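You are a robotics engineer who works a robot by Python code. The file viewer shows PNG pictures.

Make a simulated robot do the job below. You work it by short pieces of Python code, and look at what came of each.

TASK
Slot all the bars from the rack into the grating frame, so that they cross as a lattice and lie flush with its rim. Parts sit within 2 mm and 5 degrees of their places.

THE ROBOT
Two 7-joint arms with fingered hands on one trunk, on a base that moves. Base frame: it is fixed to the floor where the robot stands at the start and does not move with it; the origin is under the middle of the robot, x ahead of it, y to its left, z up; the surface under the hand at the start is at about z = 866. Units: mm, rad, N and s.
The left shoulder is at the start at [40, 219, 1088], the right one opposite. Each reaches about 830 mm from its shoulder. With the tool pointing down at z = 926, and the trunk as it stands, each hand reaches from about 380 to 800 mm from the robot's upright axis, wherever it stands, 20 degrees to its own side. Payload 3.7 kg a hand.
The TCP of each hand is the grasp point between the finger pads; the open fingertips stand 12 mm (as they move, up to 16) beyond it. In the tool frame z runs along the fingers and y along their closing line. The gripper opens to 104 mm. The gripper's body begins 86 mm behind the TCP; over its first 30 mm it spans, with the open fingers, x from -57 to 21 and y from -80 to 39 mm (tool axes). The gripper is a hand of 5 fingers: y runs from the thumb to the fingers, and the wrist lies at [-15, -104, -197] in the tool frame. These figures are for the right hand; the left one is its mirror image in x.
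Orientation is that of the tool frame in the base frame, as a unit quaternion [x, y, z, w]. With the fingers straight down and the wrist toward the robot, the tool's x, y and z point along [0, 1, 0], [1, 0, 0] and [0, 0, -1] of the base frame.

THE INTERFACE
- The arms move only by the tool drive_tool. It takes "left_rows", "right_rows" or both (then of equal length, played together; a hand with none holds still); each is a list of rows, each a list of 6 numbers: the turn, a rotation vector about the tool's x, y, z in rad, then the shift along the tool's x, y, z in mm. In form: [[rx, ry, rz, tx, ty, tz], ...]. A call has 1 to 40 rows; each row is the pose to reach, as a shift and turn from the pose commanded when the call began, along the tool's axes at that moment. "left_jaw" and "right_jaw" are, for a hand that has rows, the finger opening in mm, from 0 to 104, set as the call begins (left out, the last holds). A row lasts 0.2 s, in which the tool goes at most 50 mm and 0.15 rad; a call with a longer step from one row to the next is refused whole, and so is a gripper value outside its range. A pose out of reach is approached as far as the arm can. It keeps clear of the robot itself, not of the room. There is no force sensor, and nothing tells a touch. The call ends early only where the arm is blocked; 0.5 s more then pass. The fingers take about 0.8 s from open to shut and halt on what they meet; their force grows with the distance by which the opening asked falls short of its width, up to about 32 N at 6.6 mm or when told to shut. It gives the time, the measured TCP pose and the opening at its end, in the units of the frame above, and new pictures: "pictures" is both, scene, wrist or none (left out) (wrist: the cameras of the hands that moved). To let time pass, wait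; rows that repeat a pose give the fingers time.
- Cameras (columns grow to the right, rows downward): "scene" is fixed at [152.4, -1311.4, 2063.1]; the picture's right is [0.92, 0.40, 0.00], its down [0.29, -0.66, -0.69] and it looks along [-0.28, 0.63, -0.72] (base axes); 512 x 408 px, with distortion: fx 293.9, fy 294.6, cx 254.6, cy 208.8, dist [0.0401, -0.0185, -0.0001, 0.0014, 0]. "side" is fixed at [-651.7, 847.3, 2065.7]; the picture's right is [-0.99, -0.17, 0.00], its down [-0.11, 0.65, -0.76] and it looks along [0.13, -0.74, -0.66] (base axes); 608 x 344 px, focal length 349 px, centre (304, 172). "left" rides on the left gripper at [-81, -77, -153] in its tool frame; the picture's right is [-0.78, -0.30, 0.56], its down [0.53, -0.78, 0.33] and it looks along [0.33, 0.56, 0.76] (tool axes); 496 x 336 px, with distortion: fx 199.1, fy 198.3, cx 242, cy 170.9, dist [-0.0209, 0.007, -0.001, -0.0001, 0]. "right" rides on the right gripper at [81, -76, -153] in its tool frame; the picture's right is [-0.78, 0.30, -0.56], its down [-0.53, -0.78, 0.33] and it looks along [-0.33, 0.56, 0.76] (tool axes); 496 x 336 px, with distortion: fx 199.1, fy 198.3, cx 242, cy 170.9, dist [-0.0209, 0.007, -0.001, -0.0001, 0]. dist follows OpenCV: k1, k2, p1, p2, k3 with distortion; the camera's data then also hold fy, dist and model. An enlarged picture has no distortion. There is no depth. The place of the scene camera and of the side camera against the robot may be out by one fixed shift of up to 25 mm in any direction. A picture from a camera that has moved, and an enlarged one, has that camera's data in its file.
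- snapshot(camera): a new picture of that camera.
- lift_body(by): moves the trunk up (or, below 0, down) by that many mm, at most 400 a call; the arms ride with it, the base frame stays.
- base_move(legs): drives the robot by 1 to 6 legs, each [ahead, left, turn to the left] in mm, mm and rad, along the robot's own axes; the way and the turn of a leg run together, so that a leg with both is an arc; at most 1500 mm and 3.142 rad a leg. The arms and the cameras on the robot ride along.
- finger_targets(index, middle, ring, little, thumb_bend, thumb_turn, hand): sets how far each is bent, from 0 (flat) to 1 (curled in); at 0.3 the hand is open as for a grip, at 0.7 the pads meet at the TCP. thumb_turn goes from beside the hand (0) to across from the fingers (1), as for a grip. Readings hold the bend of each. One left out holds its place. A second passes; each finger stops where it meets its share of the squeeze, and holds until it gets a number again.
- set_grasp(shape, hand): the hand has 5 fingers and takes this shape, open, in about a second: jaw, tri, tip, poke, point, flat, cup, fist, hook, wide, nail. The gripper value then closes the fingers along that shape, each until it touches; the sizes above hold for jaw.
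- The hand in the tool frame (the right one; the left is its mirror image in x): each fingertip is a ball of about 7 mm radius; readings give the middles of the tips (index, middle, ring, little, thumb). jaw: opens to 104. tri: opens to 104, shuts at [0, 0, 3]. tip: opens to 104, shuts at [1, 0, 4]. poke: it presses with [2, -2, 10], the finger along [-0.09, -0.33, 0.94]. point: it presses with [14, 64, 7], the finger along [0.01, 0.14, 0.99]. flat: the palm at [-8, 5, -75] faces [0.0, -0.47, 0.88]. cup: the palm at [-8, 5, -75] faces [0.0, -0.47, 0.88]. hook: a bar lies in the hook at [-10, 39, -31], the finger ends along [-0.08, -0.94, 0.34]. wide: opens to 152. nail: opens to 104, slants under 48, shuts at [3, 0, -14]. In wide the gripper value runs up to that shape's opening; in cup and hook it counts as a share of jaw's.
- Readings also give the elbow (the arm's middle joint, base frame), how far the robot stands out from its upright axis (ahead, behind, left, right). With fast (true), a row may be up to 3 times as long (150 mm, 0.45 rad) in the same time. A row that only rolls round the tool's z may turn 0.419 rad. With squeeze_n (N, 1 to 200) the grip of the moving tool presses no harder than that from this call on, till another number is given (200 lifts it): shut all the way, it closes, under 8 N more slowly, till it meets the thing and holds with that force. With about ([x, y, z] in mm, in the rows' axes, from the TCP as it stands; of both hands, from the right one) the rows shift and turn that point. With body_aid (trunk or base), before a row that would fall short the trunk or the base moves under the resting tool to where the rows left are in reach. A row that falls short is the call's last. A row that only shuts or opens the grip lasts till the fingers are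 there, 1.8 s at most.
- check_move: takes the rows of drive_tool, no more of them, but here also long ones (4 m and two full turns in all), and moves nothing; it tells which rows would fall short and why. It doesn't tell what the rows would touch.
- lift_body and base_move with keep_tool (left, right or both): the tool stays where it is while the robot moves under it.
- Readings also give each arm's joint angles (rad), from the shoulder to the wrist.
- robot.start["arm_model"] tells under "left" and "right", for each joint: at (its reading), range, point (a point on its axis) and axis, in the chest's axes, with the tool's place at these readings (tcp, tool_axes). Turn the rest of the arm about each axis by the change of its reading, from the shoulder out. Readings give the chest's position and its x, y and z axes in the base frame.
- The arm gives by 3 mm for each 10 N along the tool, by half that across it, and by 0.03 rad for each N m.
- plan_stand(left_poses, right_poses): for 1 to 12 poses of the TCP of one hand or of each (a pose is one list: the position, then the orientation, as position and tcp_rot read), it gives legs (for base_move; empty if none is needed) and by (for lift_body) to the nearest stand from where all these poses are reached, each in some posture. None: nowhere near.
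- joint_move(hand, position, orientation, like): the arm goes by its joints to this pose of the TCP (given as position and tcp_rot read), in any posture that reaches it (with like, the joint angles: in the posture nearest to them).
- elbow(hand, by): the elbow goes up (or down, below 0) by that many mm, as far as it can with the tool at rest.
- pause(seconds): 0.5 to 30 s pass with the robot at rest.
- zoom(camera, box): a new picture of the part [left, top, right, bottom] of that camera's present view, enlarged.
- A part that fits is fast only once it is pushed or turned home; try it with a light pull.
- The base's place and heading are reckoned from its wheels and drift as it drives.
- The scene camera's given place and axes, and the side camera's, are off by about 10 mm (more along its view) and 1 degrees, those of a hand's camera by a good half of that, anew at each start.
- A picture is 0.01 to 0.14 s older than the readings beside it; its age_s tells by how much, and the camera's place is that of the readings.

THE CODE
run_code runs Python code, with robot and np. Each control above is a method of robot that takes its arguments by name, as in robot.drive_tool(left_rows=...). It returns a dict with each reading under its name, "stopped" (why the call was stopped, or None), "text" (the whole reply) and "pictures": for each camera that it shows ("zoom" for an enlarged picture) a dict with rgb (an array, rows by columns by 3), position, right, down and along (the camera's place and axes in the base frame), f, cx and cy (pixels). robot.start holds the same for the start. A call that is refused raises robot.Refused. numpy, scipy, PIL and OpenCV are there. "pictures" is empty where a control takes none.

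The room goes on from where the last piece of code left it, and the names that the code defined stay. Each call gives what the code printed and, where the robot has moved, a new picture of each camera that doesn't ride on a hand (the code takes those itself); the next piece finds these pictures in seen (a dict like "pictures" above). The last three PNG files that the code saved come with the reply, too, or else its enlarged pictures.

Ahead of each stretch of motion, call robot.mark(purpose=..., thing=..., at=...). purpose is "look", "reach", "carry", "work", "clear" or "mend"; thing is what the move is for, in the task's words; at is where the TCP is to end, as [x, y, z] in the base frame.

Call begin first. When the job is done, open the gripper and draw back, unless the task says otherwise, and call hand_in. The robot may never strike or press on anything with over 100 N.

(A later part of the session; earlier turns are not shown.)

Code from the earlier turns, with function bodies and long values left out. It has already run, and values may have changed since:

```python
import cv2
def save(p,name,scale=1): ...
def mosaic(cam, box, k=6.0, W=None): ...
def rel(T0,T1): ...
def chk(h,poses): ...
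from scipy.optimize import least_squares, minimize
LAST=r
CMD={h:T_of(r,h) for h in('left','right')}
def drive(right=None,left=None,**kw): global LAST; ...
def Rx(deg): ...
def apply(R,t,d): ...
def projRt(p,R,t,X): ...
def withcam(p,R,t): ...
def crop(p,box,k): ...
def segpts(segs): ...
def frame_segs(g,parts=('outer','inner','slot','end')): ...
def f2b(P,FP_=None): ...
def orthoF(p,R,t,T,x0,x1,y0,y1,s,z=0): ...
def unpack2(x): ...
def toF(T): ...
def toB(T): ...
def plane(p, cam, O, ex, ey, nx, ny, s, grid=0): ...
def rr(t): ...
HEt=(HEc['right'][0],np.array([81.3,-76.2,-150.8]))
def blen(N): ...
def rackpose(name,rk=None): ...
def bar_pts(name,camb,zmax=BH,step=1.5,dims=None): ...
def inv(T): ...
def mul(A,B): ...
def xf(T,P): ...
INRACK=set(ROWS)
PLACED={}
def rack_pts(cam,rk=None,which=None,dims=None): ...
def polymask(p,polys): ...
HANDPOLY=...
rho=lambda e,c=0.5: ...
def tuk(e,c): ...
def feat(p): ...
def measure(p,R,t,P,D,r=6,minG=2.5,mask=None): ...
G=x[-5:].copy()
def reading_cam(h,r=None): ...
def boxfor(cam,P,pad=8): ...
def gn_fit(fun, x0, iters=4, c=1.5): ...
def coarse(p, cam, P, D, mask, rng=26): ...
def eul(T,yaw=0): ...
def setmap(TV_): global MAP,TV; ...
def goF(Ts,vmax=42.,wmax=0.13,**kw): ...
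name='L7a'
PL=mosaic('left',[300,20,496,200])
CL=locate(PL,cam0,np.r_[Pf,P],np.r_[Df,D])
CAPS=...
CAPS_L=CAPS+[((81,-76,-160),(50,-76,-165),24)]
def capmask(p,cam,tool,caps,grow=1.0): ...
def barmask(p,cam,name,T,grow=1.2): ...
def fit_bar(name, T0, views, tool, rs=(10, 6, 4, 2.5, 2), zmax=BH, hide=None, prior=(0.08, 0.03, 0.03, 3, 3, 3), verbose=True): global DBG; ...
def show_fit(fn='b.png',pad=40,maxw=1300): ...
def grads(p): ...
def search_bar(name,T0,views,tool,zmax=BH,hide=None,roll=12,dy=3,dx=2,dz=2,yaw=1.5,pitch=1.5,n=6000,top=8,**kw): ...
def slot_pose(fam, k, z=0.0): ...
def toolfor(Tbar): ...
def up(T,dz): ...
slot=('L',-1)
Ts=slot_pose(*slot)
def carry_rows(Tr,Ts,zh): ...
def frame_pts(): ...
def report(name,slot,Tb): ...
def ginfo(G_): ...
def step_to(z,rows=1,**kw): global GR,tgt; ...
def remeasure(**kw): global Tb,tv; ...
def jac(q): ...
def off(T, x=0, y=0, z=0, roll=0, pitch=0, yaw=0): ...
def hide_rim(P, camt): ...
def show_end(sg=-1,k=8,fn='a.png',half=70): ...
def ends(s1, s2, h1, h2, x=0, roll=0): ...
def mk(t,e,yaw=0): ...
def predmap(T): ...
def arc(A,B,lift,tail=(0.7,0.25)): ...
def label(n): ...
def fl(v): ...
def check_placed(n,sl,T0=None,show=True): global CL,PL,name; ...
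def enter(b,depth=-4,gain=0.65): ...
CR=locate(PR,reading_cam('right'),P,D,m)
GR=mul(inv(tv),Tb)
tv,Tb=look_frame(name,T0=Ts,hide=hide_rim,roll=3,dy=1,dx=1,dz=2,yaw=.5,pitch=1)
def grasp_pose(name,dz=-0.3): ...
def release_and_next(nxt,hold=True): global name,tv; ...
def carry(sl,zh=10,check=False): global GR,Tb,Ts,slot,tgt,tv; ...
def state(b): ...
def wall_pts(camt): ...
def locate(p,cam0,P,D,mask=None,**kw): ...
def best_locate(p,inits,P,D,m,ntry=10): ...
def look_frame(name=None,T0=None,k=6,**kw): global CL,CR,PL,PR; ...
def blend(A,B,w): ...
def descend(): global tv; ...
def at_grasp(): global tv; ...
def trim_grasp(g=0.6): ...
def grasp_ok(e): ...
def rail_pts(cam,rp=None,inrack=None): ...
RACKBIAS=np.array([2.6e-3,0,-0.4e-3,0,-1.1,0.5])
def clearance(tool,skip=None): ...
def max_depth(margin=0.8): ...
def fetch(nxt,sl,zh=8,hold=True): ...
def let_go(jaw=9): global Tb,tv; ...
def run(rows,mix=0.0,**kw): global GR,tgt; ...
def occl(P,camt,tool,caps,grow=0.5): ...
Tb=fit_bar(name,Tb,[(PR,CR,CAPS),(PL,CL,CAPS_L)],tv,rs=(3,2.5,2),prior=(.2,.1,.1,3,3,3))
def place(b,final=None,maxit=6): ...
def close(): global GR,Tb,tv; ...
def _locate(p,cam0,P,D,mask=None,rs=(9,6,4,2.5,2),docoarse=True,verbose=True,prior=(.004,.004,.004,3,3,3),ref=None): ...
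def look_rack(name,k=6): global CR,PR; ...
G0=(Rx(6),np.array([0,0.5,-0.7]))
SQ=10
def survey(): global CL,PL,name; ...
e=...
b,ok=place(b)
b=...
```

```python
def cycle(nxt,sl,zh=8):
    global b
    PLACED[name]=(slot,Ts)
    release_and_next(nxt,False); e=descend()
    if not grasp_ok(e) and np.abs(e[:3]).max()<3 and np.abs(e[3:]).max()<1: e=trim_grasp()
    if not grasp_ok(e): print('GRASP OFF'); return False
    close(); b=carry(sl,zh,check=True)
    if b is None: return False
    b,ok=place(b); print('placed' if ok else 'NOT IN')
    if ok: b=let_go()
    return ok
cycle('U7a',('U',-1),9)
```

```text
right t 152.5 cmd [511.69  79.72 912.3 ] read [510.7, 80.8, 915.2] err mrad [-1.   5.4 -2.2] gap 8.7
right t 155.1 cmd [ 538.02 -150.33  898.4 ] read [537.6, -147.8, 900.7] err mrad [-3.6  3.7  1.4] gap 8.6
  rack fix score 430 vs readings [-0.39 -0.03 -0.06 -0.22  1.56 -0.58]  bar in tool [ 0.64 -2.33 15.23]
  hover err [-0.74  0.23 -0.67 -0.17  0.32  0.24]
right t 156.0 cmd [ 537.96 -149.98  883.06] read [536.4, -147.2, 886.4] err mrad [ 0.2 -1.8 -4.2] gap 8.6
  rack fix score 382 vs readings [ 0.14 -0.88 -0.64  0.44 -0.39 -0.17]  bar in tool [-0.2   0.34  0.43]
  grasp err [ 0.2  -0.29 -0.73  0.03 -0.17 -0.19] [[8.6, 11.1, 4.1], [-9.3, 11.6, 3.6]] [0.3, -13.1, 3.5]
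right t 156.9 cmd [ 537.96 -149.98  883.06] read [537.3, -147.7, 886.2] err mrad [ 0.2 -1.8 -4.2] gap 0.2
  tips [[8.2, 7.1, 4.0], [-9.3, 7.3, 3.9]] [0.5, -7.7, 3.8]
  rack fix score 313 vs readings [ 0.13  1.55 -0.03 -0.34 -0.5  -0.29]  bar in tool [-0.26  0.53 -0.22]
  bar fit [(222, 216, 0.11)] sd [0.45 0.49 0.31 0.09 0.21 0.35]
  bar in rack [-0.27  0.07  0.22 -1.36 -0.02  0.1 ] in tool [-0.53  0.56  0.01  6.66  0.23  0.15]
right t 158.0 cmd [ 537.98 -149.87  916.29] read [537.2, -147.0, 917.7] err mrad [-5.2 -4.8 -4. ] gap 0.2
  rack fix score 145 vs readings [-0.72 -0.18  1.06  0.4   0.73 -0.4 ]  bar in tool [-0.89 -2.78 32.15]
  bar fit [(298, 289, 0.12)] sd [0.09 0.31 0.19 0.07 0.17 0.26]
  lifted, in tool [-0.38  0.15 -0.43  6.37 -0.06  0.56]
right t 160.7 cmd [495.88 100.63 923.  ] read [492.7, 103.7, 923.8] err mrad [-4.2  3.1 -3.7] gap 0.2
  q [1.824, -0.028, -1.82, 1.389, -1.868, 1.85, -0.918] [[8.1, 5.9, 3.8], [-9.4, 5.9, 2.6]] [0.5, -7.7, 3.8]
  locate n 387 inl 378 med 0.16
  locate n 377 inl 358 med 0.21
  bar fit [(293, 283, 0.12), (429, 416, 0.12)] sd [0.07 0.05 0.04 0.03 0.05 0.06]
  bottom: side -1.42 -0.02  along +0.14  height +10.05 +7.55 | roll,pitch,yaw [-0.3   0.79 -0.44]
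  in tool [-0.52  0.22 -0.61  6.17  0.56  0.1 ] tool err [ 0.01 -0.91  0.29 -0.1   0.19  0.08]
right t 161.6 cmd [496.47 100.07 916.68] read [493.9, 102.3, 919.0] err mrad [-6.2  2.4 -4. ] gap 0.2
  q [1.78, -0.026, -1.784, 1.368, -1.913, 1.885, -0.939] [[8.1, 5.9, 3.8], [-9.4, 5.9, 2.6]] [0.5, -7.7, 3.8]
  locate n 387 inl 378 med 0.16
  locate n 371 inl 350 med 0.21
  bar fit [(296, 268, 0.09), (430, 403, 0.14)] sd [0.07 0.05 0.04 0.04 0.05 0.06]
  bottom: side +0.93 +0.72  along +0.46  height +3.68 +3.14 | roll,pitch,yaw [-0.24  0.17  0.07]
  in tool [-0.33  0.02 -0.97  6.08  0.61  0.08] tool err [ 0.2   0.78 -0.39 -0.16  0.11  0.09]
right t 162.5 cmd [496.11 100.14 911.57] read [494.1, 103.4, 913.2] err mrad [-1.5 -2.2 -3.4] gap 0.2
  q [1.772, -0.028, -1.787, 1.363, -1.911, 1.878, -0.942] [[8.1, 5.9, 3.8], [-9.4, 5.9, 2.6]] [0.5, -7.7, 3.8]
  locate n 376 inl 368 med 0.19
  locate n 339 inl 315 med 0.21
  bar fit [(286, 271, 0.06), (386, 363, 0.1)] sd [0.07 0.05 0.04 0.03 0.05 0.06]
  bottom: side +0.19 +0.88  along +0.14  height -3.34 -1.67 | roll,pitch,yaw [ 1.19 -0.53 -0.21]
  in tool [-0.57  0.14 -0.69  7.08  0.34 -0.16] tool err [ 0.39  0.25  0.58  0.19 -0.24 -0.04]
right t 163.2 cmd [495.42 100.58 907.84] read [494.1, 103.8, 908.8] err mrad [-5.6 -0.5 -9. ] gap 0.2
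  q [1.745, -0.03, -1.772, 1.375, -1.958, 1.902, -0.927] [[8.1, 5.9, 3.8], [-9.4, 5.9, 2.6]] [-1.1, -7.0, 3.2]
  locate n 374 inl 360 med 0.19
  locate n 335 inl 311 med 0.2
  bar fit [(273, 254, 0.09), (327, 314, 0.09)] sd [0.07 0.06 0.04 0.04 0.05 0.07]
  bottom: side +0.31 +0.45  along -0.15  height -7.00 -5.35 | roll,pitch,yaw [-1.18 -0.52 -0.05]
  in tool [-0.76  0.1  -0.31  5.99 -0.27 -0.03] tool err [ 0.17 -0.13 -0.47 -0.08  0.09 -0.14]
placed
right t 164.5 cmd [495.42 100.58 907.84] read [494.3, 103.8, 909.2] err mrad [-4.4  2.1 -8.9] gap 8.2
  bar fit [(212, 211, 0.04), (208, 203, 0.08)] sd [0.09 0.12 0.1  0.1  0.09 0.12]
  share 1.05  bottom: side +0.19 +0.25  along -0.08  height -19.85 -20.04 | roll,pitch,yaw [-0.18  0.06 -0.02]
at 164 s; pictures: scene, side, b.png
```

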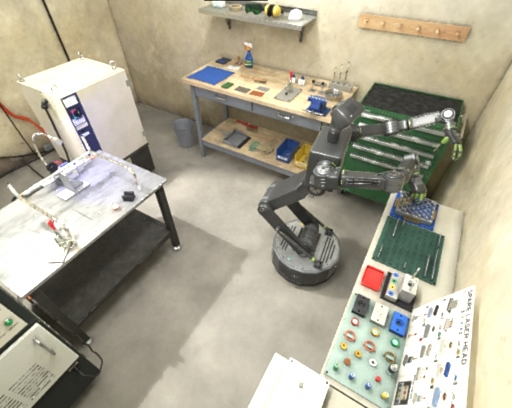

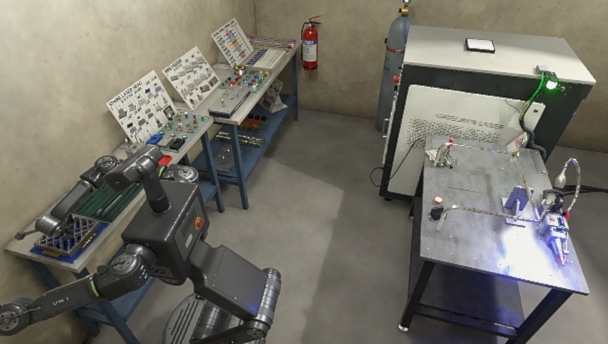

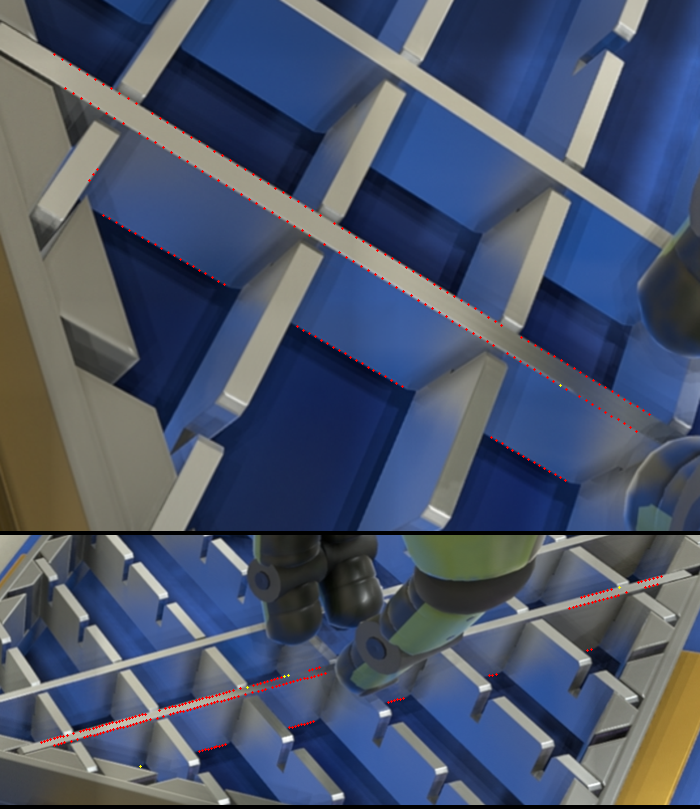

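```python
cycle('U7b',('U',1),9)
```

```text
right t 165.4 cmd [495.42 100.58 912.84] read [494.2, 102.1, 915.1] err mrad [-4.4  2.1 -8.9] gap 8.8
right t 168.8 cmd [ 611.37 -270.27  898.21] read [610.3, -268.5, 899.6] err mrad [-7.   5.3  3.9] gap 8.9
  rack fix score 473 vs readings [ 0.35 -0.36 -0.38 -1.3   0.19 -1.72]  bar in tool [ 1.02 -1.56 13.58]
  hover err [-1.1  -0.5   0.99 -0.05  0.29  0.41]
right t 170.4 cmd [ 611.6  -269.69  883.81] read [610.0, -267.9, 885.4] err mrad [ 0.6  2.7 -2.3] gap 8.9
  rack fix score 403 vs readings [-0.16  0.05  0.66 -0.1   0.46 -0.92]  bar in tool [ 0.9   0.31 -0.16]
  grasp err [-0.9  -0.26 -0.13  0.39  0.09 -0.08] [[7.3, 10.8, 3.9], [-8.0, 11.3, 3.1]] [-1.2, -13.2, 3.1]
right t 171.3 cmd [ 611.6  -269.69  883.81] read [610.1, -267.7, 885.0] err mrad [ 3.4  2.6 -2.3] gap 0.9
  tips [[7.7, 7.6, 3.6], [-9.8, 7.5, 3.7]] [0.4, -7.1, 3.0]
  rack fix score 295 vs readings [-0.67 -0.27  0.18 -0.49  0.64 -0.22]  bar in tool [ 0.63  0.24 -1.38]
  bar fit [(231, 222, 0.09)] sd [0.52 0.44 0.29 0.08 0.21 0.33]
  bar in rack [-0.15  0.4   0.57 -0.84  0.24 -0.16] in tool [ 0.48  0.56 -0.76  6.68  0.19 -0.03]
right t 172.4 cmd [ 611.08 -269.48  917.38] read [609.9, -267.1, 919.4] err mrad [-4.4  2.4 -6.3] gap 0.6
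  rack fix score 207 vs readings [-0.03 -0.06 -0.64 -0.34 -0.48 -0.23]  bar in tool [ 0.39 -3.29 33.67]
  bar fit [(291, 271, 0.15)] sd [0.09 0.31 0.19 0.08 0.15 0.23]
  lifted, in tool [ 0.64  0.15 -0.9   6.77 -0.59 -0.12]
right t 174.9 cmd [527.15  59.   922.37] read [525.6, 61.1, 924.6] err mrad [-4.4 -0.1 -6.1] gap 0.6
  q [1.796, 0.072, -1.819, 1.375, -1.95, 1.815, -1.009] [[8.8, 6.4, 4.0], [-9.3, 6.6, 3.5]] [0.3, -7.1, 1.9]
  locate n 244 inl 225 med 0.18
  locate n 348 inl 330 med 0.22
  bar fit [(298, 285, 0.08), (468, 454, 0.14)] sd [0.07 0.04 0.03 0.03 0.04 0.05]
  bottom: side +0.59 +0.65  along +0.60  height +9.38 +10.25 | roll,pitch,yaw [ 0.09 -0.27 -0.02]
  in tool [ 0.74  0.25 -0.9   6.95 -0.7  -0.14] tool err [ 0.6   0.63 -0.74 -0.1  -0.16 -0.02]
right t 176.3 cmd [526.34  59.28 915.43] read [524.8, 60.5, 917.7] err mrad [-5.   3.7 -4.5] gap 0.6
  q [1.784, 0.075, -1.827, 1.391, -1.96, 1.806, -0.988] [[8.8, 6.4, 4.0], [-9.3, 6.6, 3.5]] [0.3, -7.1, 1.9]
  locate n 246 inl 233 med 0.15
  locate n 327 inl 306 med 0.21
  bar fit [(299, 286, 0.08), (477, 467, 0.11)] sd [0.07 0.04 0.03 0.03 0.04 0.05]
  bottom: side +0.00 +0.22  along -0.22  height +2.07 +1.72 | roll,pitch,yaw [-0.06  0.11 -0.07]
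  in tool [ 0.77  0.28 -0.9   6.93 -0.73 -0.12] tool err [-0.29  0.23  0.75 -0.04  0.15 -0.07]
right t 177.0 cmd [526.34  59.54 911.84] read [525.6, 61.9, 914.3] err mrad [-6.   5.6 -5. ] gap 0.6
  q [1.778, 0.072, -1.831, 1.386, -1.963, 1.803, -0.984] [[8.8, 6.4, 4.0], [-9.3, 6.6, 3.5]] [0.3, -7.1, 1.9]
  locate n 248 inl 237 med 0.16
  locate n 325 inl 304 med 0.21
  bar fit [(294, 287, 0.14), (447, 436, 0.12)] sd [0.07 0.04 0.04 0.03 0.04 0.05]
  bottom: side -0.59 -0.28  along +0.62  height -1.56 -1.95 | roll,pitch,yaw [-0.05  0.12 -0.1 ]
  in tool [ 0.73  0.26 -0.91  6.93 -0.67 -0.17] tool err [ 0.7  -0.34  0.03 -0.05  0.07 -0.01]
right t 177.7 cmd [526.2   59.05 907.6 ] read [524.1, 61.4, 910.8] err mrad [-10.    4.3   0.2] gap 0.6
  q [1.772, 0.07, -1.834, 1.384, -1.963, 1.806, -0.974] [[8.8, 6.4, 4.0], [-9.1, 6.0, 3.9]] [0.3, -7.1, 1.9]
  locate n 249 inl 239 med 0.16
  locate n 333 inl 312 med 0.22
  bar fit [(290, 278, 0.08), (417, 407, 0.12)] sd [0.07 0.05 0.04 0.03 0.04 0.05]
  bottom: side -0.16 -0.39  along -0.52  height -4.97 -4.92 | roll,pitch,yaw [-0.31 -0.02  0.07]
  in tool [ 0.75  0.2  -1.01  6.7  -0.73 -0.56] tool err [-0.71 -0.06 -0.98 -0.08  0.01  0.49]
placed
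right t 179.0 cmd [526.2   59.05 907.6 ] read [523.9, 60.0, 909.6] err mrad [-10.    4.3   0.2] gap 8.9
  bar fit [(234, 234, 0.05), (213, 210, 0.1)] sd [0.09 0.08 0.07 0.05 0.07 0.08]
  share 0.97  bottom: side -0.33 +0.07  along +0.02  height -19.86 -20.28 | roll,pitch,yaw [ 0.07  0.13 -0.13]
at 179 s; pictures: scene, side, b.png
```

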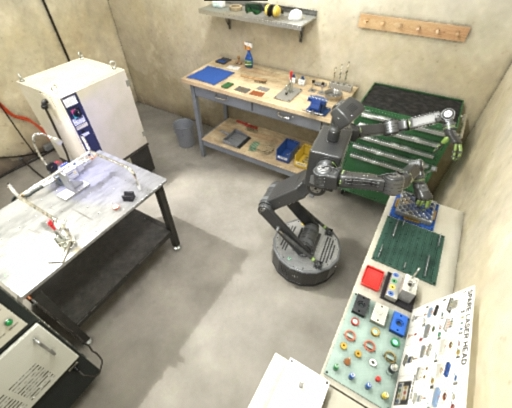

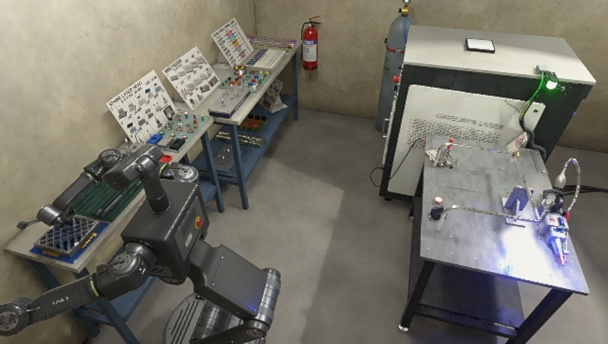

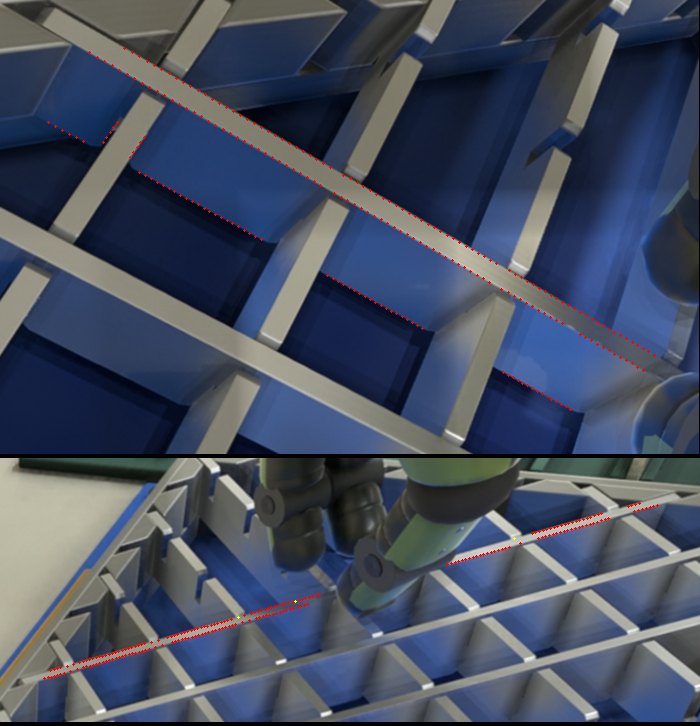

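```python
cycle('U5b',('U',2),8)
```

```text
right t 179.9 cmd [526.2   59.05 912.6 ] read [522.4, 60.4, 913.5] err mrad [-5.6  3.7  0.1] gap 8.8
right t 183.0 cmd [ 579.8  -292.21  898.52] read [578.5, -289.4, 899.8] err mrad [-6.7 -4.  -4. ] gap 8.8
  rack fix score 256 vs readings [ 0.3   0.8   0.3   0.9  -0.51 -0.48]  bar in tool [-0.12 -1.03 14.94]
  hover err [ 0.15 -1.06 -0.38 -0.18 -0.09 -0.05]
right t 184.0 cmd [ 580.31 -292.33  883.4 ] read [579.3, -289.7, 883.9] err mrad [-8.3 -4.8 -4.3] gap 8.8
  rack fix score 234 vs readings [ 0.09 -0.28  0.67 -0.62 -0.12 -1.42]  bar in tool [ 0.16 -0.21 -0.85]
  grasp err [-0.16  0.25  0.56 -0.23  0.06 -0.09] [[8.4, 12.7, 4.0], [-9.4, 11.1, 3.8]] [-0.3, -11.3, 3.1]
right t 185.3 cmd [ 580.31 -292.33  883.4 ] read [579.1, -289.9, 883.5] err mrad [-8.3 -4.8 -4.3] gap 1.1
  tips [[8.3, 5.3, 4.1], [-8.0, 5.9, 2.4]] [0.7, -7.3, 2.0]
  rack fix score 117 vs readings [-0.78 -0.18  3.93 -0.85  0.25 -1.48]  bar in tool [ 0.34  0.56 -1.44]
  bar fit [(165, 152, 0.08)] sd [0.51 0.61 0.45 0.06 0.23 0.29]
  bar in rack [ 0.4  -1.46 -1.63 -1.65  0.54  0.38] in tool [ 0.75 -0.65 -3.26  6.58  0.38  0.34]
right t 186.4 cmd [ 581.89 -292.98  914.73] read [581.9, -289.9, 916.9] err mrad [-3.3 -0.9 -2.6] gap 1.1
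  rack fix score 93 vs readings [ 0.11 -0.54 -0.1  -1.79 -0.67  0.3 ]  bar in tool [-1.93 -5.88 30.31]
  bar fit [(212, 201, 0.08)] sd [0.15 0.45 0.28 0.07 0.22 0.34]
  lifted, in tool [ 0.81 -0.84 -3.61  5.71  0.45  0.23]
right t 189.7 cmd [543.45  37.61 918.54] read [541.5, 39.2, 921.2] err mrad [ -5.8  -3.8 -10.5] gap 1.1
  q [1.826, 0.105, -1.881, 1.344, -1.908, 1.738, -1.073] [[8.3, 5.3, 4.1], [-8.0, 5.9, 2.4]] [0.7, -7.3, 2.0]
  locate n 170 inl 164 med 0.12
  locate n 340 inl 324 med 0.22
  bar fit [(218, 209, 0.19), (321, 305, 0.17)] sd [0.09 0.06 0.05 0.04 0.05 0.06]
  bottom: side -0.27 +1.46  along -0.71  height +7.37 +6.13 | roll,pitch,yaw [ 0.01  0.55 -0.77]
  in tool [ 0.41  0.04 -2.25  5.99  1.13 -0.35] tool err [-0.5  -0.4  -0.05 -0.28 -0.08 -0.16]
right t 190.4 cmd [543.37  38.83 914.41] read [542.6, 41.1, 916.7] err mrad [-3.9  6.7 -0.9] gap 0.7
  q [1.815, 0.093, -1.883, 1.323, -1.904, 1.744, -1.061] [[8.6, 6.3, 4.2], [-8.0, 5.9, 2.4]] [0.7, -7.3, 2.0]
  locate n 182 inl 177 med 0.14
  locate n 320 inl 306 med 0.2
  bar fit [(221, 208, 0.11), (327, 316, 0.12)] sd [0.08 0.06 0.05 0.03 0.05 0.06]
  bottom: side +0.73 -0.90  along +0.43  height +1.74 +2.76 | roll,pitch,yaw [ 0.49 -0.45  0.73]
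  in tool [ 0.52  0.28 -1.81  6.28  0.4   0.03] tool err [ 0.5   0.04 -0.07  0.2   0.22  0.33]
right t 190.9 cmd [542.89  38.79 913.66] read [541.2, 41.2, 916.8] err mrad [-5.6  3.3 -2. ] gap 0.7
  q [1.817, 0.094, -1.888, 1.34, -1.915, 1.74, -1.052] [[8.6, 6.3, 4.2], [-8.0, 5.9, 2.4]] [0.7, -7.3, 2.0]
  locate n 179 inl 172 med 0.14
  locate n 320 inl 307 med 0.21
  bar fit [(222, 208, 0.12), (326, 316, 0.1)] sd [0.08 0.06 0.05 0.03 0.05 0.06]
  bottom: side -0.35 -0.62  along +0.11  height +1.59 +2.06 | roll,pitch,yaw [-0.13 -0.21  0.12]
  in tool [ 0.5   0.34 -1.72  6.32  0.38  0.03] tool err [ 0.02 -0.35 -0.46 -0.16 -0.18 -0.04]
right t 191.6 cmd [542.89  38.57 910.13] read [541.2, 42.5, 913.0] err mrad [-9.1 -3.1  0.6] gap 0.7
  q [1.81, 0.093, -1.892, 1.335, -1.92, 1.735, -1.051] [[8.6, 6.3, 4.2], [-8.0, 5.9, 2.4]] [0.7, -7.3, 2.0]
  locate n 170 inl 166 med 0.17
  locate n 318 inl 303 med 0.21
  bar fit [(216, 201, 0.16), (294, 284, 0.1)] sd [0.09 0.07 0.06 0.04 0.06 0.06]
  bottom: side -0.19 +0.33  along +1.18  height -0.73 -3.46 | roll,pitch,yaw [-0.    1.21 -0.23]
  in tool [ 0.37  0.32 -1.77  6.45  1.78 -0.32] tool err [ 0.85  0.39  0.49 -0.13 -0.19  0.13]
CONTACT
NOT IN
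at 192 s; pictures: scene, side, b.png
```

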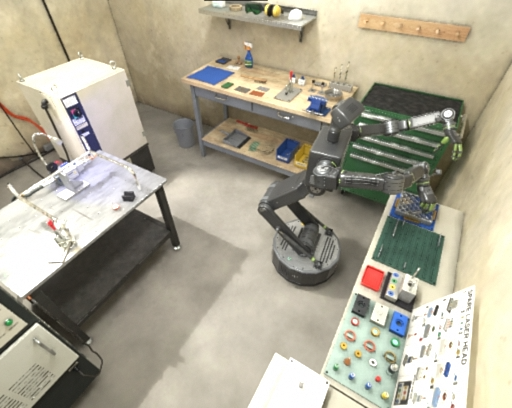

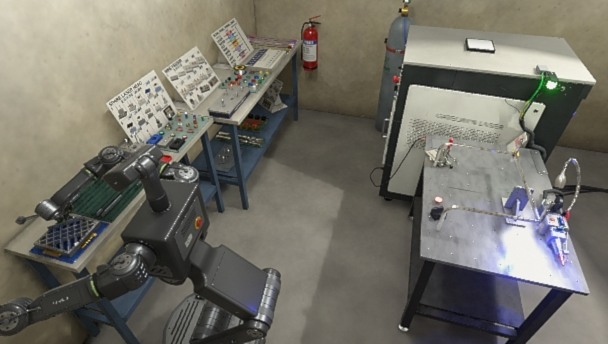

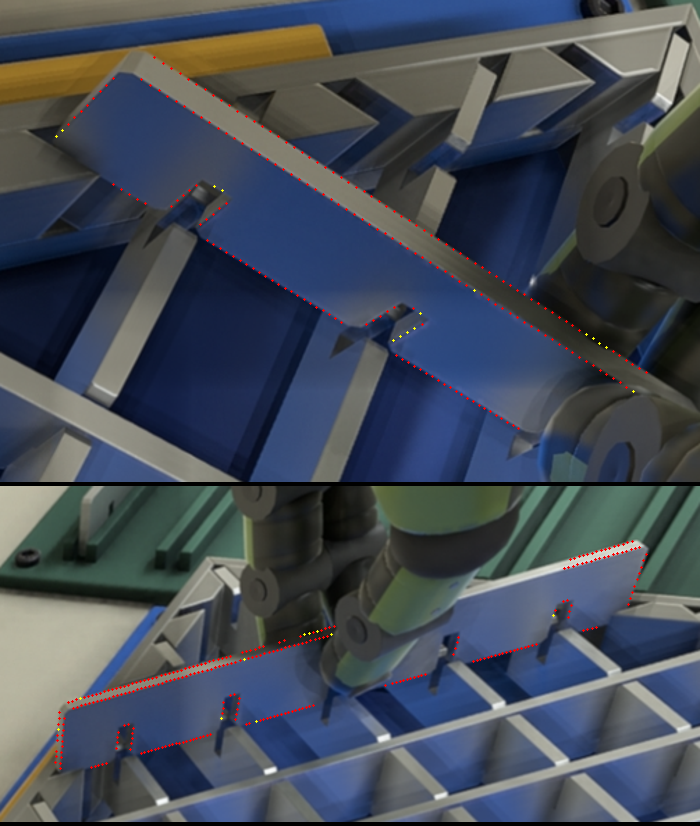

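```python
run([ends(-0.2,0.1,-1.0,-3.4,0.4),ends(-0.2,0,-2.2,-3.4,0.2),ends(-0.1,0,-3.8,-3.9,0.2)]); b=remeasure(hide=hide_rim,yaw=2.5,pitch=2.5)
b,ok=place(b); print(ok,max_depth(0.5))
if ok: b=let_go()
```

```text
right t 192.5 cmd [542.32  38.3  908.39] read [541.2, 41.1, 909.9] err mrad [-1.9  3.1 -3. ] gap 0.7
  q [1.806, 0.086, -1.894, 1.323, -1.911, 1.74, -1.065] [[8.6, 6.3, 4.2], [-8.0, 5.9, 2.4]] [0.7, -7.3, 2.0]
  locate n 175 inl 173 med 0.15
  locate n 325 inl 308 med 0.2
  bar fit [(207, 194, 0.14), (283, 276, 0.1)] sd [0.09 0.07 0.06 0.04 0.06 0.07]
  bottom: side -0.23 -0.27  along -0.13  height -4.94 -2.88 | roll,pitch,yaw [-0.03 -0.91  0.01]
  in tool [ 0.53  0.22 -1.89  6.2   0.56 -0.18] tool err [-0.15 -0.12  0.16  0.22  0.27 -0.12]
right t 193.2 cmd [542.28  38.03 907.04] read [540.6, 40.4, 909.3] err mrad [-0.7  0.6 -3.9] gap 0.7
  q [1.806, 0.094, -1.894, 1.34, -1.918, 1.733, -1.047] [[8.6, 6.3, 4.2], [-8.0, 5.9, 2.4]] [0.7, -7.3, 2.0]
  locate n 177 inl 175 med 0.17
  locate n 327 inl 313 med 0.2
  bar fit [(207, 193, 0.06), (274, 267, 0.15)] sd [0.09 0.08 0.07 0.04 0.06 0.07]
  bottom: side -0.20 -0.37  along -0.74  height -5.67 -5.05 | roll,pitch,yaw [-0.28 -0.27  0.08]
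  in tool [ 0.49  0.3  -1.73  5.74  0.49 -0.07] tool err [-0.58 -0.4  -0.08  0.18 -0.2  -0.06]
True -5.5
right t 194.5 cmd [542.28  38.03 907.04] read [540.6, 40.6, 909.7] err mrad [-3.3  1.7 -1.9] gap 10.0
  bar fit [(152, 150, 0.08), (154, 152, 0.13)] sd [0.11 0.13 0.11 1.   0.08 0.09]
  share 0.90  bottom: side -0.02 -0.40  along +0.26  height -19.96 -19.90 | roll,pitch,yaw [-0.32 -0.03  0.17]
at 194 s; pictures: scene, side, b.png
```

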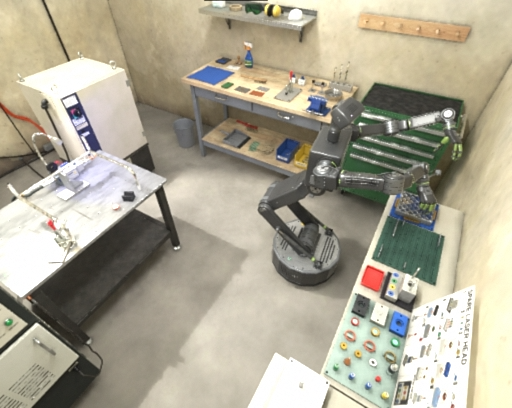

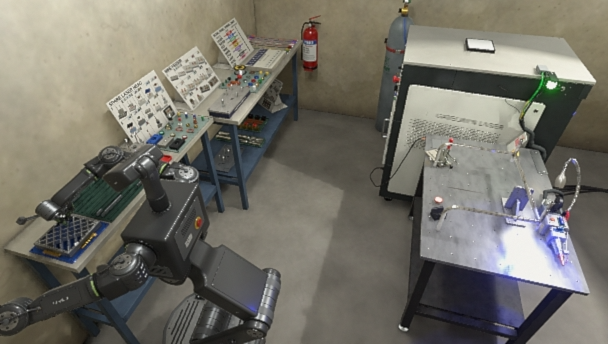

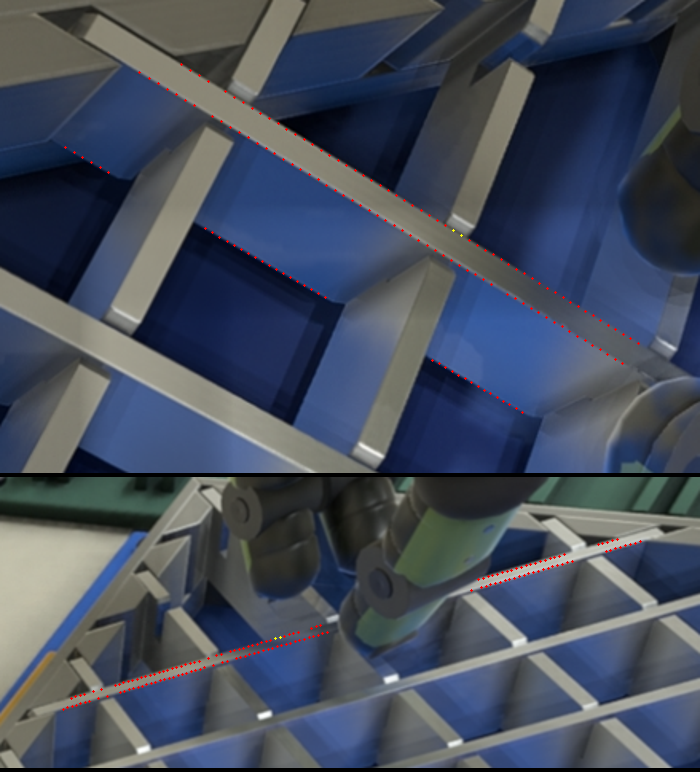

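```python
def close():
    global tv,Tb,GR,PR
    r=drive(right=[CMD['right']],right_jaw=0,squeeze_n=SQ); print('  tips',r['right_fingertips'][:2],r['right_fingertips'][4])
    PR=mosaic('right',[60,90,270,270]); kw=dict(prior=(.05,.01,.005,.3,1,.15))
    Tb=search_bar(name,rackpose(name),[(PR,CR,CAPS)],tv,zmax=12.5,roll=7,dy=2,dx=1.0 if name[1]!='1' else .4,dz=.4,yaw=0.5,pitch=1,**kw); GR=mul(inv(tv),Tb)
    print('  bar in rack',ginfo(mul(inv(rackpose(name)),Tb)),'in tool',ginfo(GR))
_place=place
def place(b,final=None):
    b,ok=_place(b,final)
    if not ok:
        s1,s2,h1,h2,x=state(b); b0=-0.1*float(np.sign(slot[1]))
        if max(h1,h2)<-0.3 and min(h1,h2)>-4.5 and max(abs(s1),abs(s2))<1.2 and abs(x)<1.6 and (np.abs(DBG[2])<1).mean()>0.8:
            run([ends(b0+s1*.3,b0+s2*.3,h1+(-3.8-h1)*u,h2+(-3.8-h2)*u,x*.25) for u in(0.12,0.5,1)]); b=remeasure(hide=hide_rim,yaw=2.5,pitch=2.5)
            b,ok=_place(b,final)
    return b,ok
cycle('U5a',('U',-2),8)
```

```text
right t 195.2 cmd [542.28  38.03 912.04] read [539.8, 39.8, 914.1] err mrad [-3.3  1.7 -1.9] gap 10.4
right t 197.2 cmd [ 426.46 -110.03  898.75] read [425.7, -111.7, 897.9] err mrad [-2.7 -1.  -1.9] gap 10.4
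  rack fix score 232 vs readings [ 1.44  0.23 -0.38 -0.02  2.2  -2.64]  bar in tool [ 1.6  -0.01 13.89]
  hover err [-1.57 -2.14  0.67 -0.39 -0.13  0.11]
right t 198.1 cmd [ 427.58 -109.32  884.25] read [427.3, -110.2, 886.6] err mrad [-6.2 -2.2 -0.8] gap 10.4
  rack fix score 211 vs readings [ 0.36  0.69  1.14 -0.2   1.36 -2.68]  bar in tool [0.08 1.04 0.77]
  grasp err [-0.08 -1.   -1.06 -0.31 -0.15  0.15] [[8.9, 12.2, 5.1], [-9.0, 11.7, 4.2]] [-0.8, -12.0, 2.7]
right t 198.9 cmd [ 428.26 -109.35  883.7 ] read [425.6, -109.3, 886.1] err mrad [-5.   0.6 -4.6] gap 10.4
  rack fix score 197 vs readings [ 0.71 -0.86 -0.11 -0.47  0.16  0.76]  bar in tool [ 0.81 -2.58 -2.01]
  grasp err [-0.8   2.62  1.72  0.05  0.03 -0.19] [[8.9, 12.2, 5.1], [-9.0, 11.7, 4.2]] [-0.8, -12.0, 2.7]
GRASP OFF
at 199 s; pictures: scene, side, b.png
```

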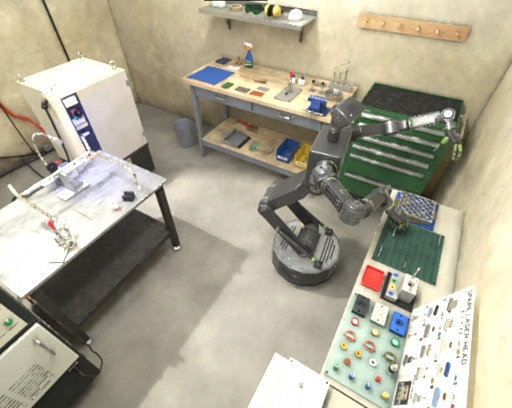

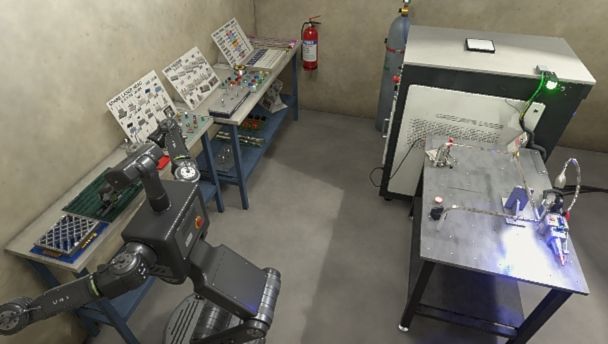

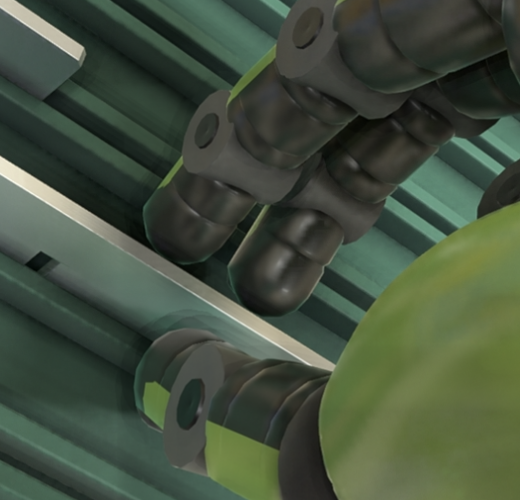

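```python
def look_rack(name,k=6,pic=None):
    global PR,CR,RDBG
    cam0=reading_cam('right'); T=rackpose(name); P,D=rack_pts(cam0); Pf,Df=frame_pts(); Pr,Dr,kk=rail_pts(cam0); kk[-150:]&=(np.arange(150)%3==0)
    if name in INRACK:
        Pb,Db=bar_pts(name,xf(inv(T),cam0[1]),zmax=12.5,step=1.0); P=np.r_[P,xf(T,Pb)]; D=np.r_[D,Db@T[0].T]
    P=np.r_[P,Pf,Pr[kk]];D=np.r_[D,Df,Dr[kk]]
    PR=mosaic('right',[20,20,310,270],k) if pic is None else pic; cam1=apply(*cam0,RACKBIAS); m=polymask(PR,[HANDPOLY])
    if name not in INRACK: m|=barmask(PR,cam1,name,mul(mul(cam1,inv(HEt)),GR),5)
    def sc(c_):
        mm,n,w=measure(PR,*c_,P,D,r=2,mask=m); return (w*np.exp(-0.5*(((projRt(PR,*c_,P)-mm)*n).sum(1)/0.5)**2)).sum()
    pr=dict(prior=(.0015,.0015,.0015,1.2,1.2,1.2),ref=cam1,verbose=False)
    cs=[_locate(PR,c_,P,D,m,docoarse=dc,rs=rs_,**pr) for c_ in(cam0,cam1) for dc,rs_ in((True,(9,6,4,2.5,2)),(True,(4,3,2)),(False,(8,5,3,2)))]
    best=max(cs,key=sc); sb=sc(best); rs=np.random.RandomState(0)
    for i in range(14):
        c_=apply(*(best if i%2 else cam1),rs.randn(6)*[.003,.003,.003,1,1,1.5]); c_=_locate(PR,c_,P,D,m,docoarse=True,rs=(5,3,2),**pr); s_=sc(c_)
        if s_>sb: best,sb=c_,s_
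    CR=best; RDBG=(P,D,m)
    tv=mul(CR,inv(HEt)); print('  rack fix score %d'%sb,'vs readings',np.array(rel(cam1,CR))*[1e3,1e3,1e3,1,1,1],' bar in tool',xf(inv(tv),T[1])); return tv
def show_rack(fn='a.png',k=0.75):
    P,D,m=RDBG; mm,n,w=measure(PR,*CR,P,D,r=2,mask=m); uv=projRt(PR,*CR,P); e=((uv-mm)*n).sum(1); im=PR['rgb'].copy()
    for q,ww,ee in zip(uv,w,e):
        if 0<q[0]<im.shape[1] and 0<q[1]<im.shape[0]: cv2.circle(im,(int(q[0]),int(q[1])),2,(255,0,0) if ww>0 and abs(ee)<0.8 else ((255,255,0) if ww>0 else (0,255,255)),-1)
    save({'rgb':im},fn,k)
tv=look_rack(name); show_rack(); print(ginfo(mul(inv(grasp_pose(name)),tv)),LAST['right_joint angles'],LAST['chest position'])
```

```text
rack fix score 276 vs readings [-5.97 -5.55 -2.6   1.29 -1.53 -2.05]  bar in tool [ 0.32 -1.52  1.02]
[-0.31  1.57 -1.3   0.54  0.04 -0.17] [1.941, 0.99, -2.094, 2.311, -2.391, 1.23, -1.492] [-28.6, 103.6, 1091.1]
at 199 s; pictures: a.png
```

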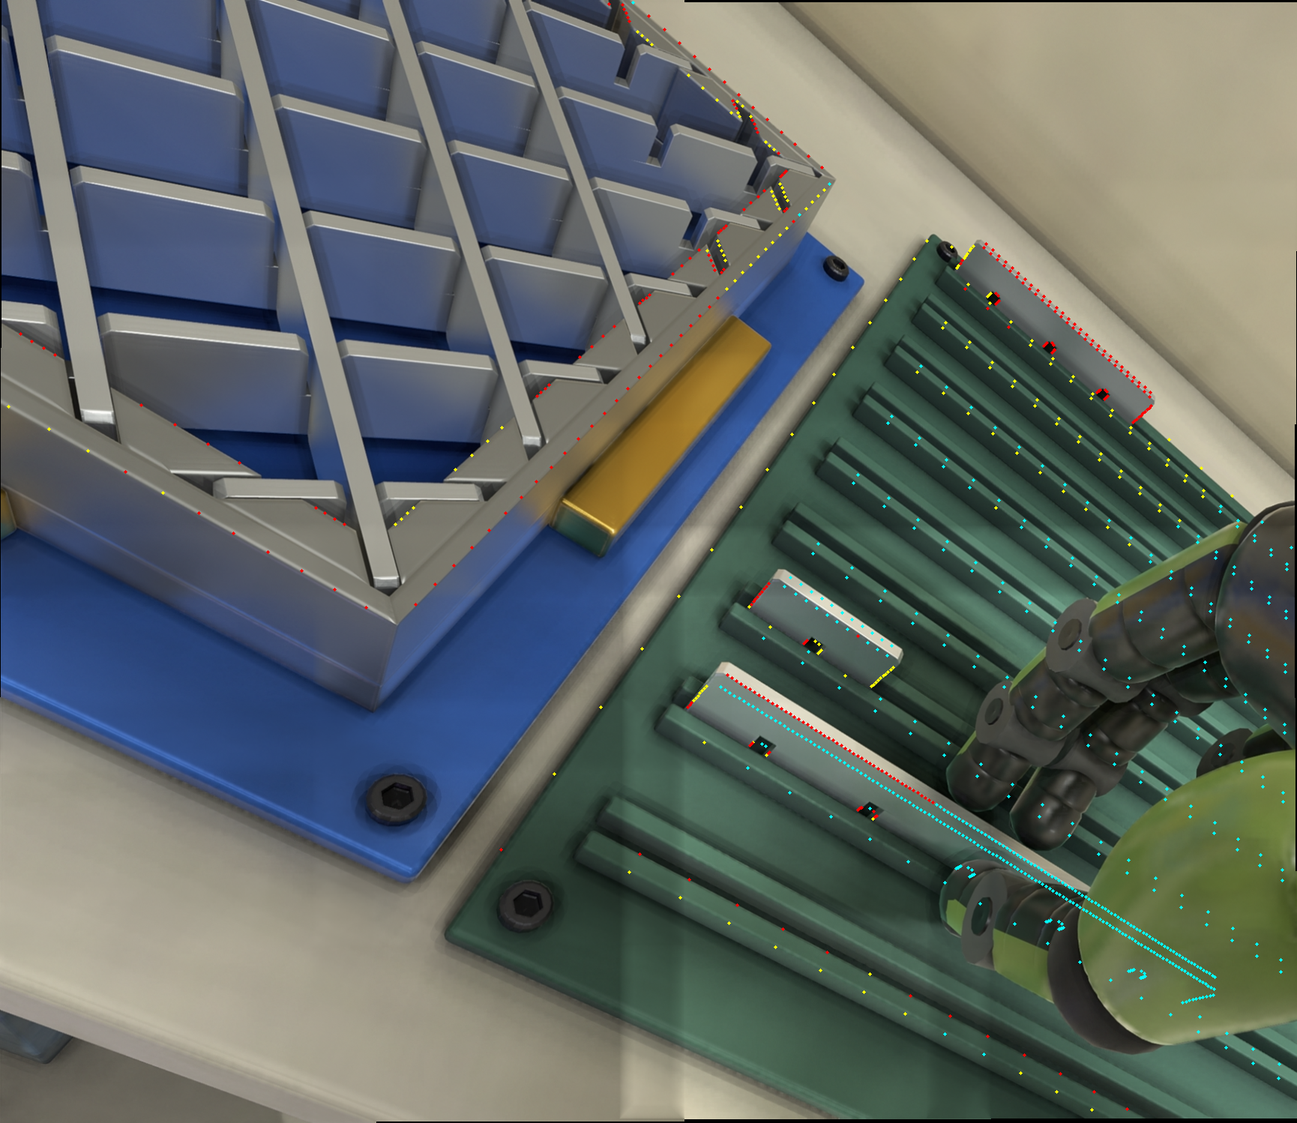

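```python
pts={'gNL':((-106.67,-125.4,-28.3),(525,903)),'gFL':((156.6,-125.3,-28.3),(948,251)),'bNR':((-100.6,-100.6,-28.3),(396,794)),'bFR':((100.6,-100.6,-28.3),(836,266)),'fNR':((-89.13,-89.13,0),(396,621)),'fFR':((89.13,-89.13,0),(835,179))}
Xp=np.array([v[0] for v in pts.values()]); Up=np.array([v[1] for v in pts.values()])/0.75
print(projRt(PR,*CR,Xp)-Up)
s=least_squares(lambda x:(projRt(PR,*apply(*CR,x),Xp)-Up).ravel(),np.zeros(6),x_scale=[1e-3]*3+[1]*3); c_=apply(*CR,s.x); print(s.x*[1e3,1e3,1e3,1,1,1],s.fun)
P,D,m=RDBG; CR=_locate(PR,c_,P,D,m,docoarse=False,rs=(4,3,2)); tv=mul(CR,inv(HEt)); show_rack()
print('vs readings',np.array(rel(apply(*reading_cam('right'),RACKBIAS),CR))*[1e3,1e3,1e3,1,1,1]); print(ginfo(mul(inv(grasp_pose(name)),tv)))
```

```text
[[-1.09  1.66]
 [-0.15 -0.58]
 [ 2.24  6.29]
 [ 0.89  2.74]
 [ 0.6   4.66]
 [ 0.72 -0.  ]]
[ 2.54  2.42  0.03 -0.56  0.88  0.25] [-1.65 -1.4  -0.9  -0.68  1.12  2.51  0.43  1.83  0.28 -0.91  0.59 -1.32]
  locate n 623 inl 373 med 0.77
vs readings [-3.96 -6.32 -0.79  1.17 -0.83 -1.96]
[-0.29  1.31 -0.88  0.44  0.17 -0.17]
at 199 s; pictures: a.png
```

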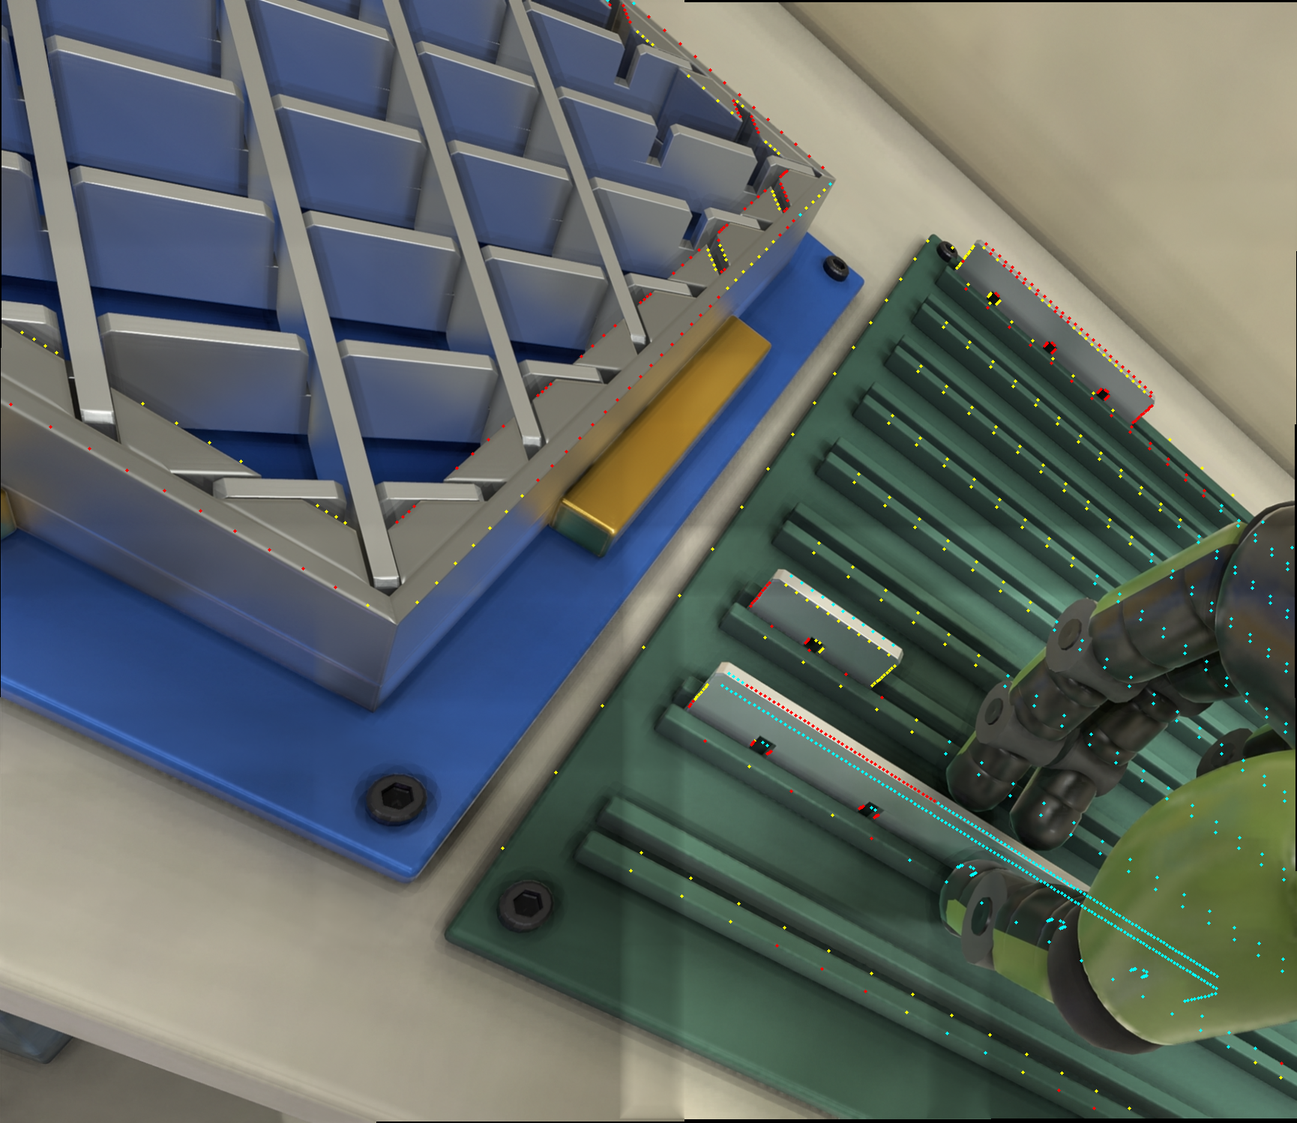

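```python
Pf,Df=frame_pts(); cF=_locate(PR,c_,Pf,Df,m,docoarse=False,rs=(5,4,3,2)); print(np.array(rel(c_,cF))*[1e3,1e3,1e3,1,1,1]); print(projRt(PR,*cF,Xp)-Up)
tvF=mul(cF,inv(HEt)); print('grasp err',ginfo(mul(inv(grasp_pose(name)),tvF)))
for n in('U3b','U1a','U5a'):
    T=search_bar(n,rackpose(n),[(PR,cF,CAPS)],tvF,zmax=12.5,roll=9,dy=3,dx=1.5,dz=.5,yaw=0.7,pitch=.5,prior=(.1,.003,.01,1,2,.15)); print(n,ginfo(mul(inv(rackpose(n)),T)))
show_fit(); CR=cF; show_rack()
```

```text
locate n 162 inl 138 med 0.2
[ 3.67  1.46  4.33 -1.21  0.47  0.89]
[[ 2.94  4.13]
 [-0.64  1.51]
 [ 4.08  7.52]
 [ 1.22  4.  ]
 [ 3.45  1.74]
 [ 1.52  0.34]]
grasp err [ 0.07  1.79  0.47  0.06  0.12 -0.1 ]
  bar fit [(224, 224, 0.1)] sd [0.75 0.13 0.26 0.07 0.27 0.13]
U3b [ 0.42 -0.45 -0.43 -2.94 -0.04  0.16]
  bar fit [(96, 94, 0.08)] sd [0.89 0.16 0.2  0.05 0.11 0.14]
U1a [ 0.36 -0.01 -0.21 -1.11 -0.04  0.15]
  bar fit [(167, 163, 0.11)] sd [0.57 0.16 0.15 0.05 0.12 0.13]
U5a [ 0.46  2.   -0.28  6.38  0.36 -0.25]
at 199 s; pictures: b.png, a.png
```

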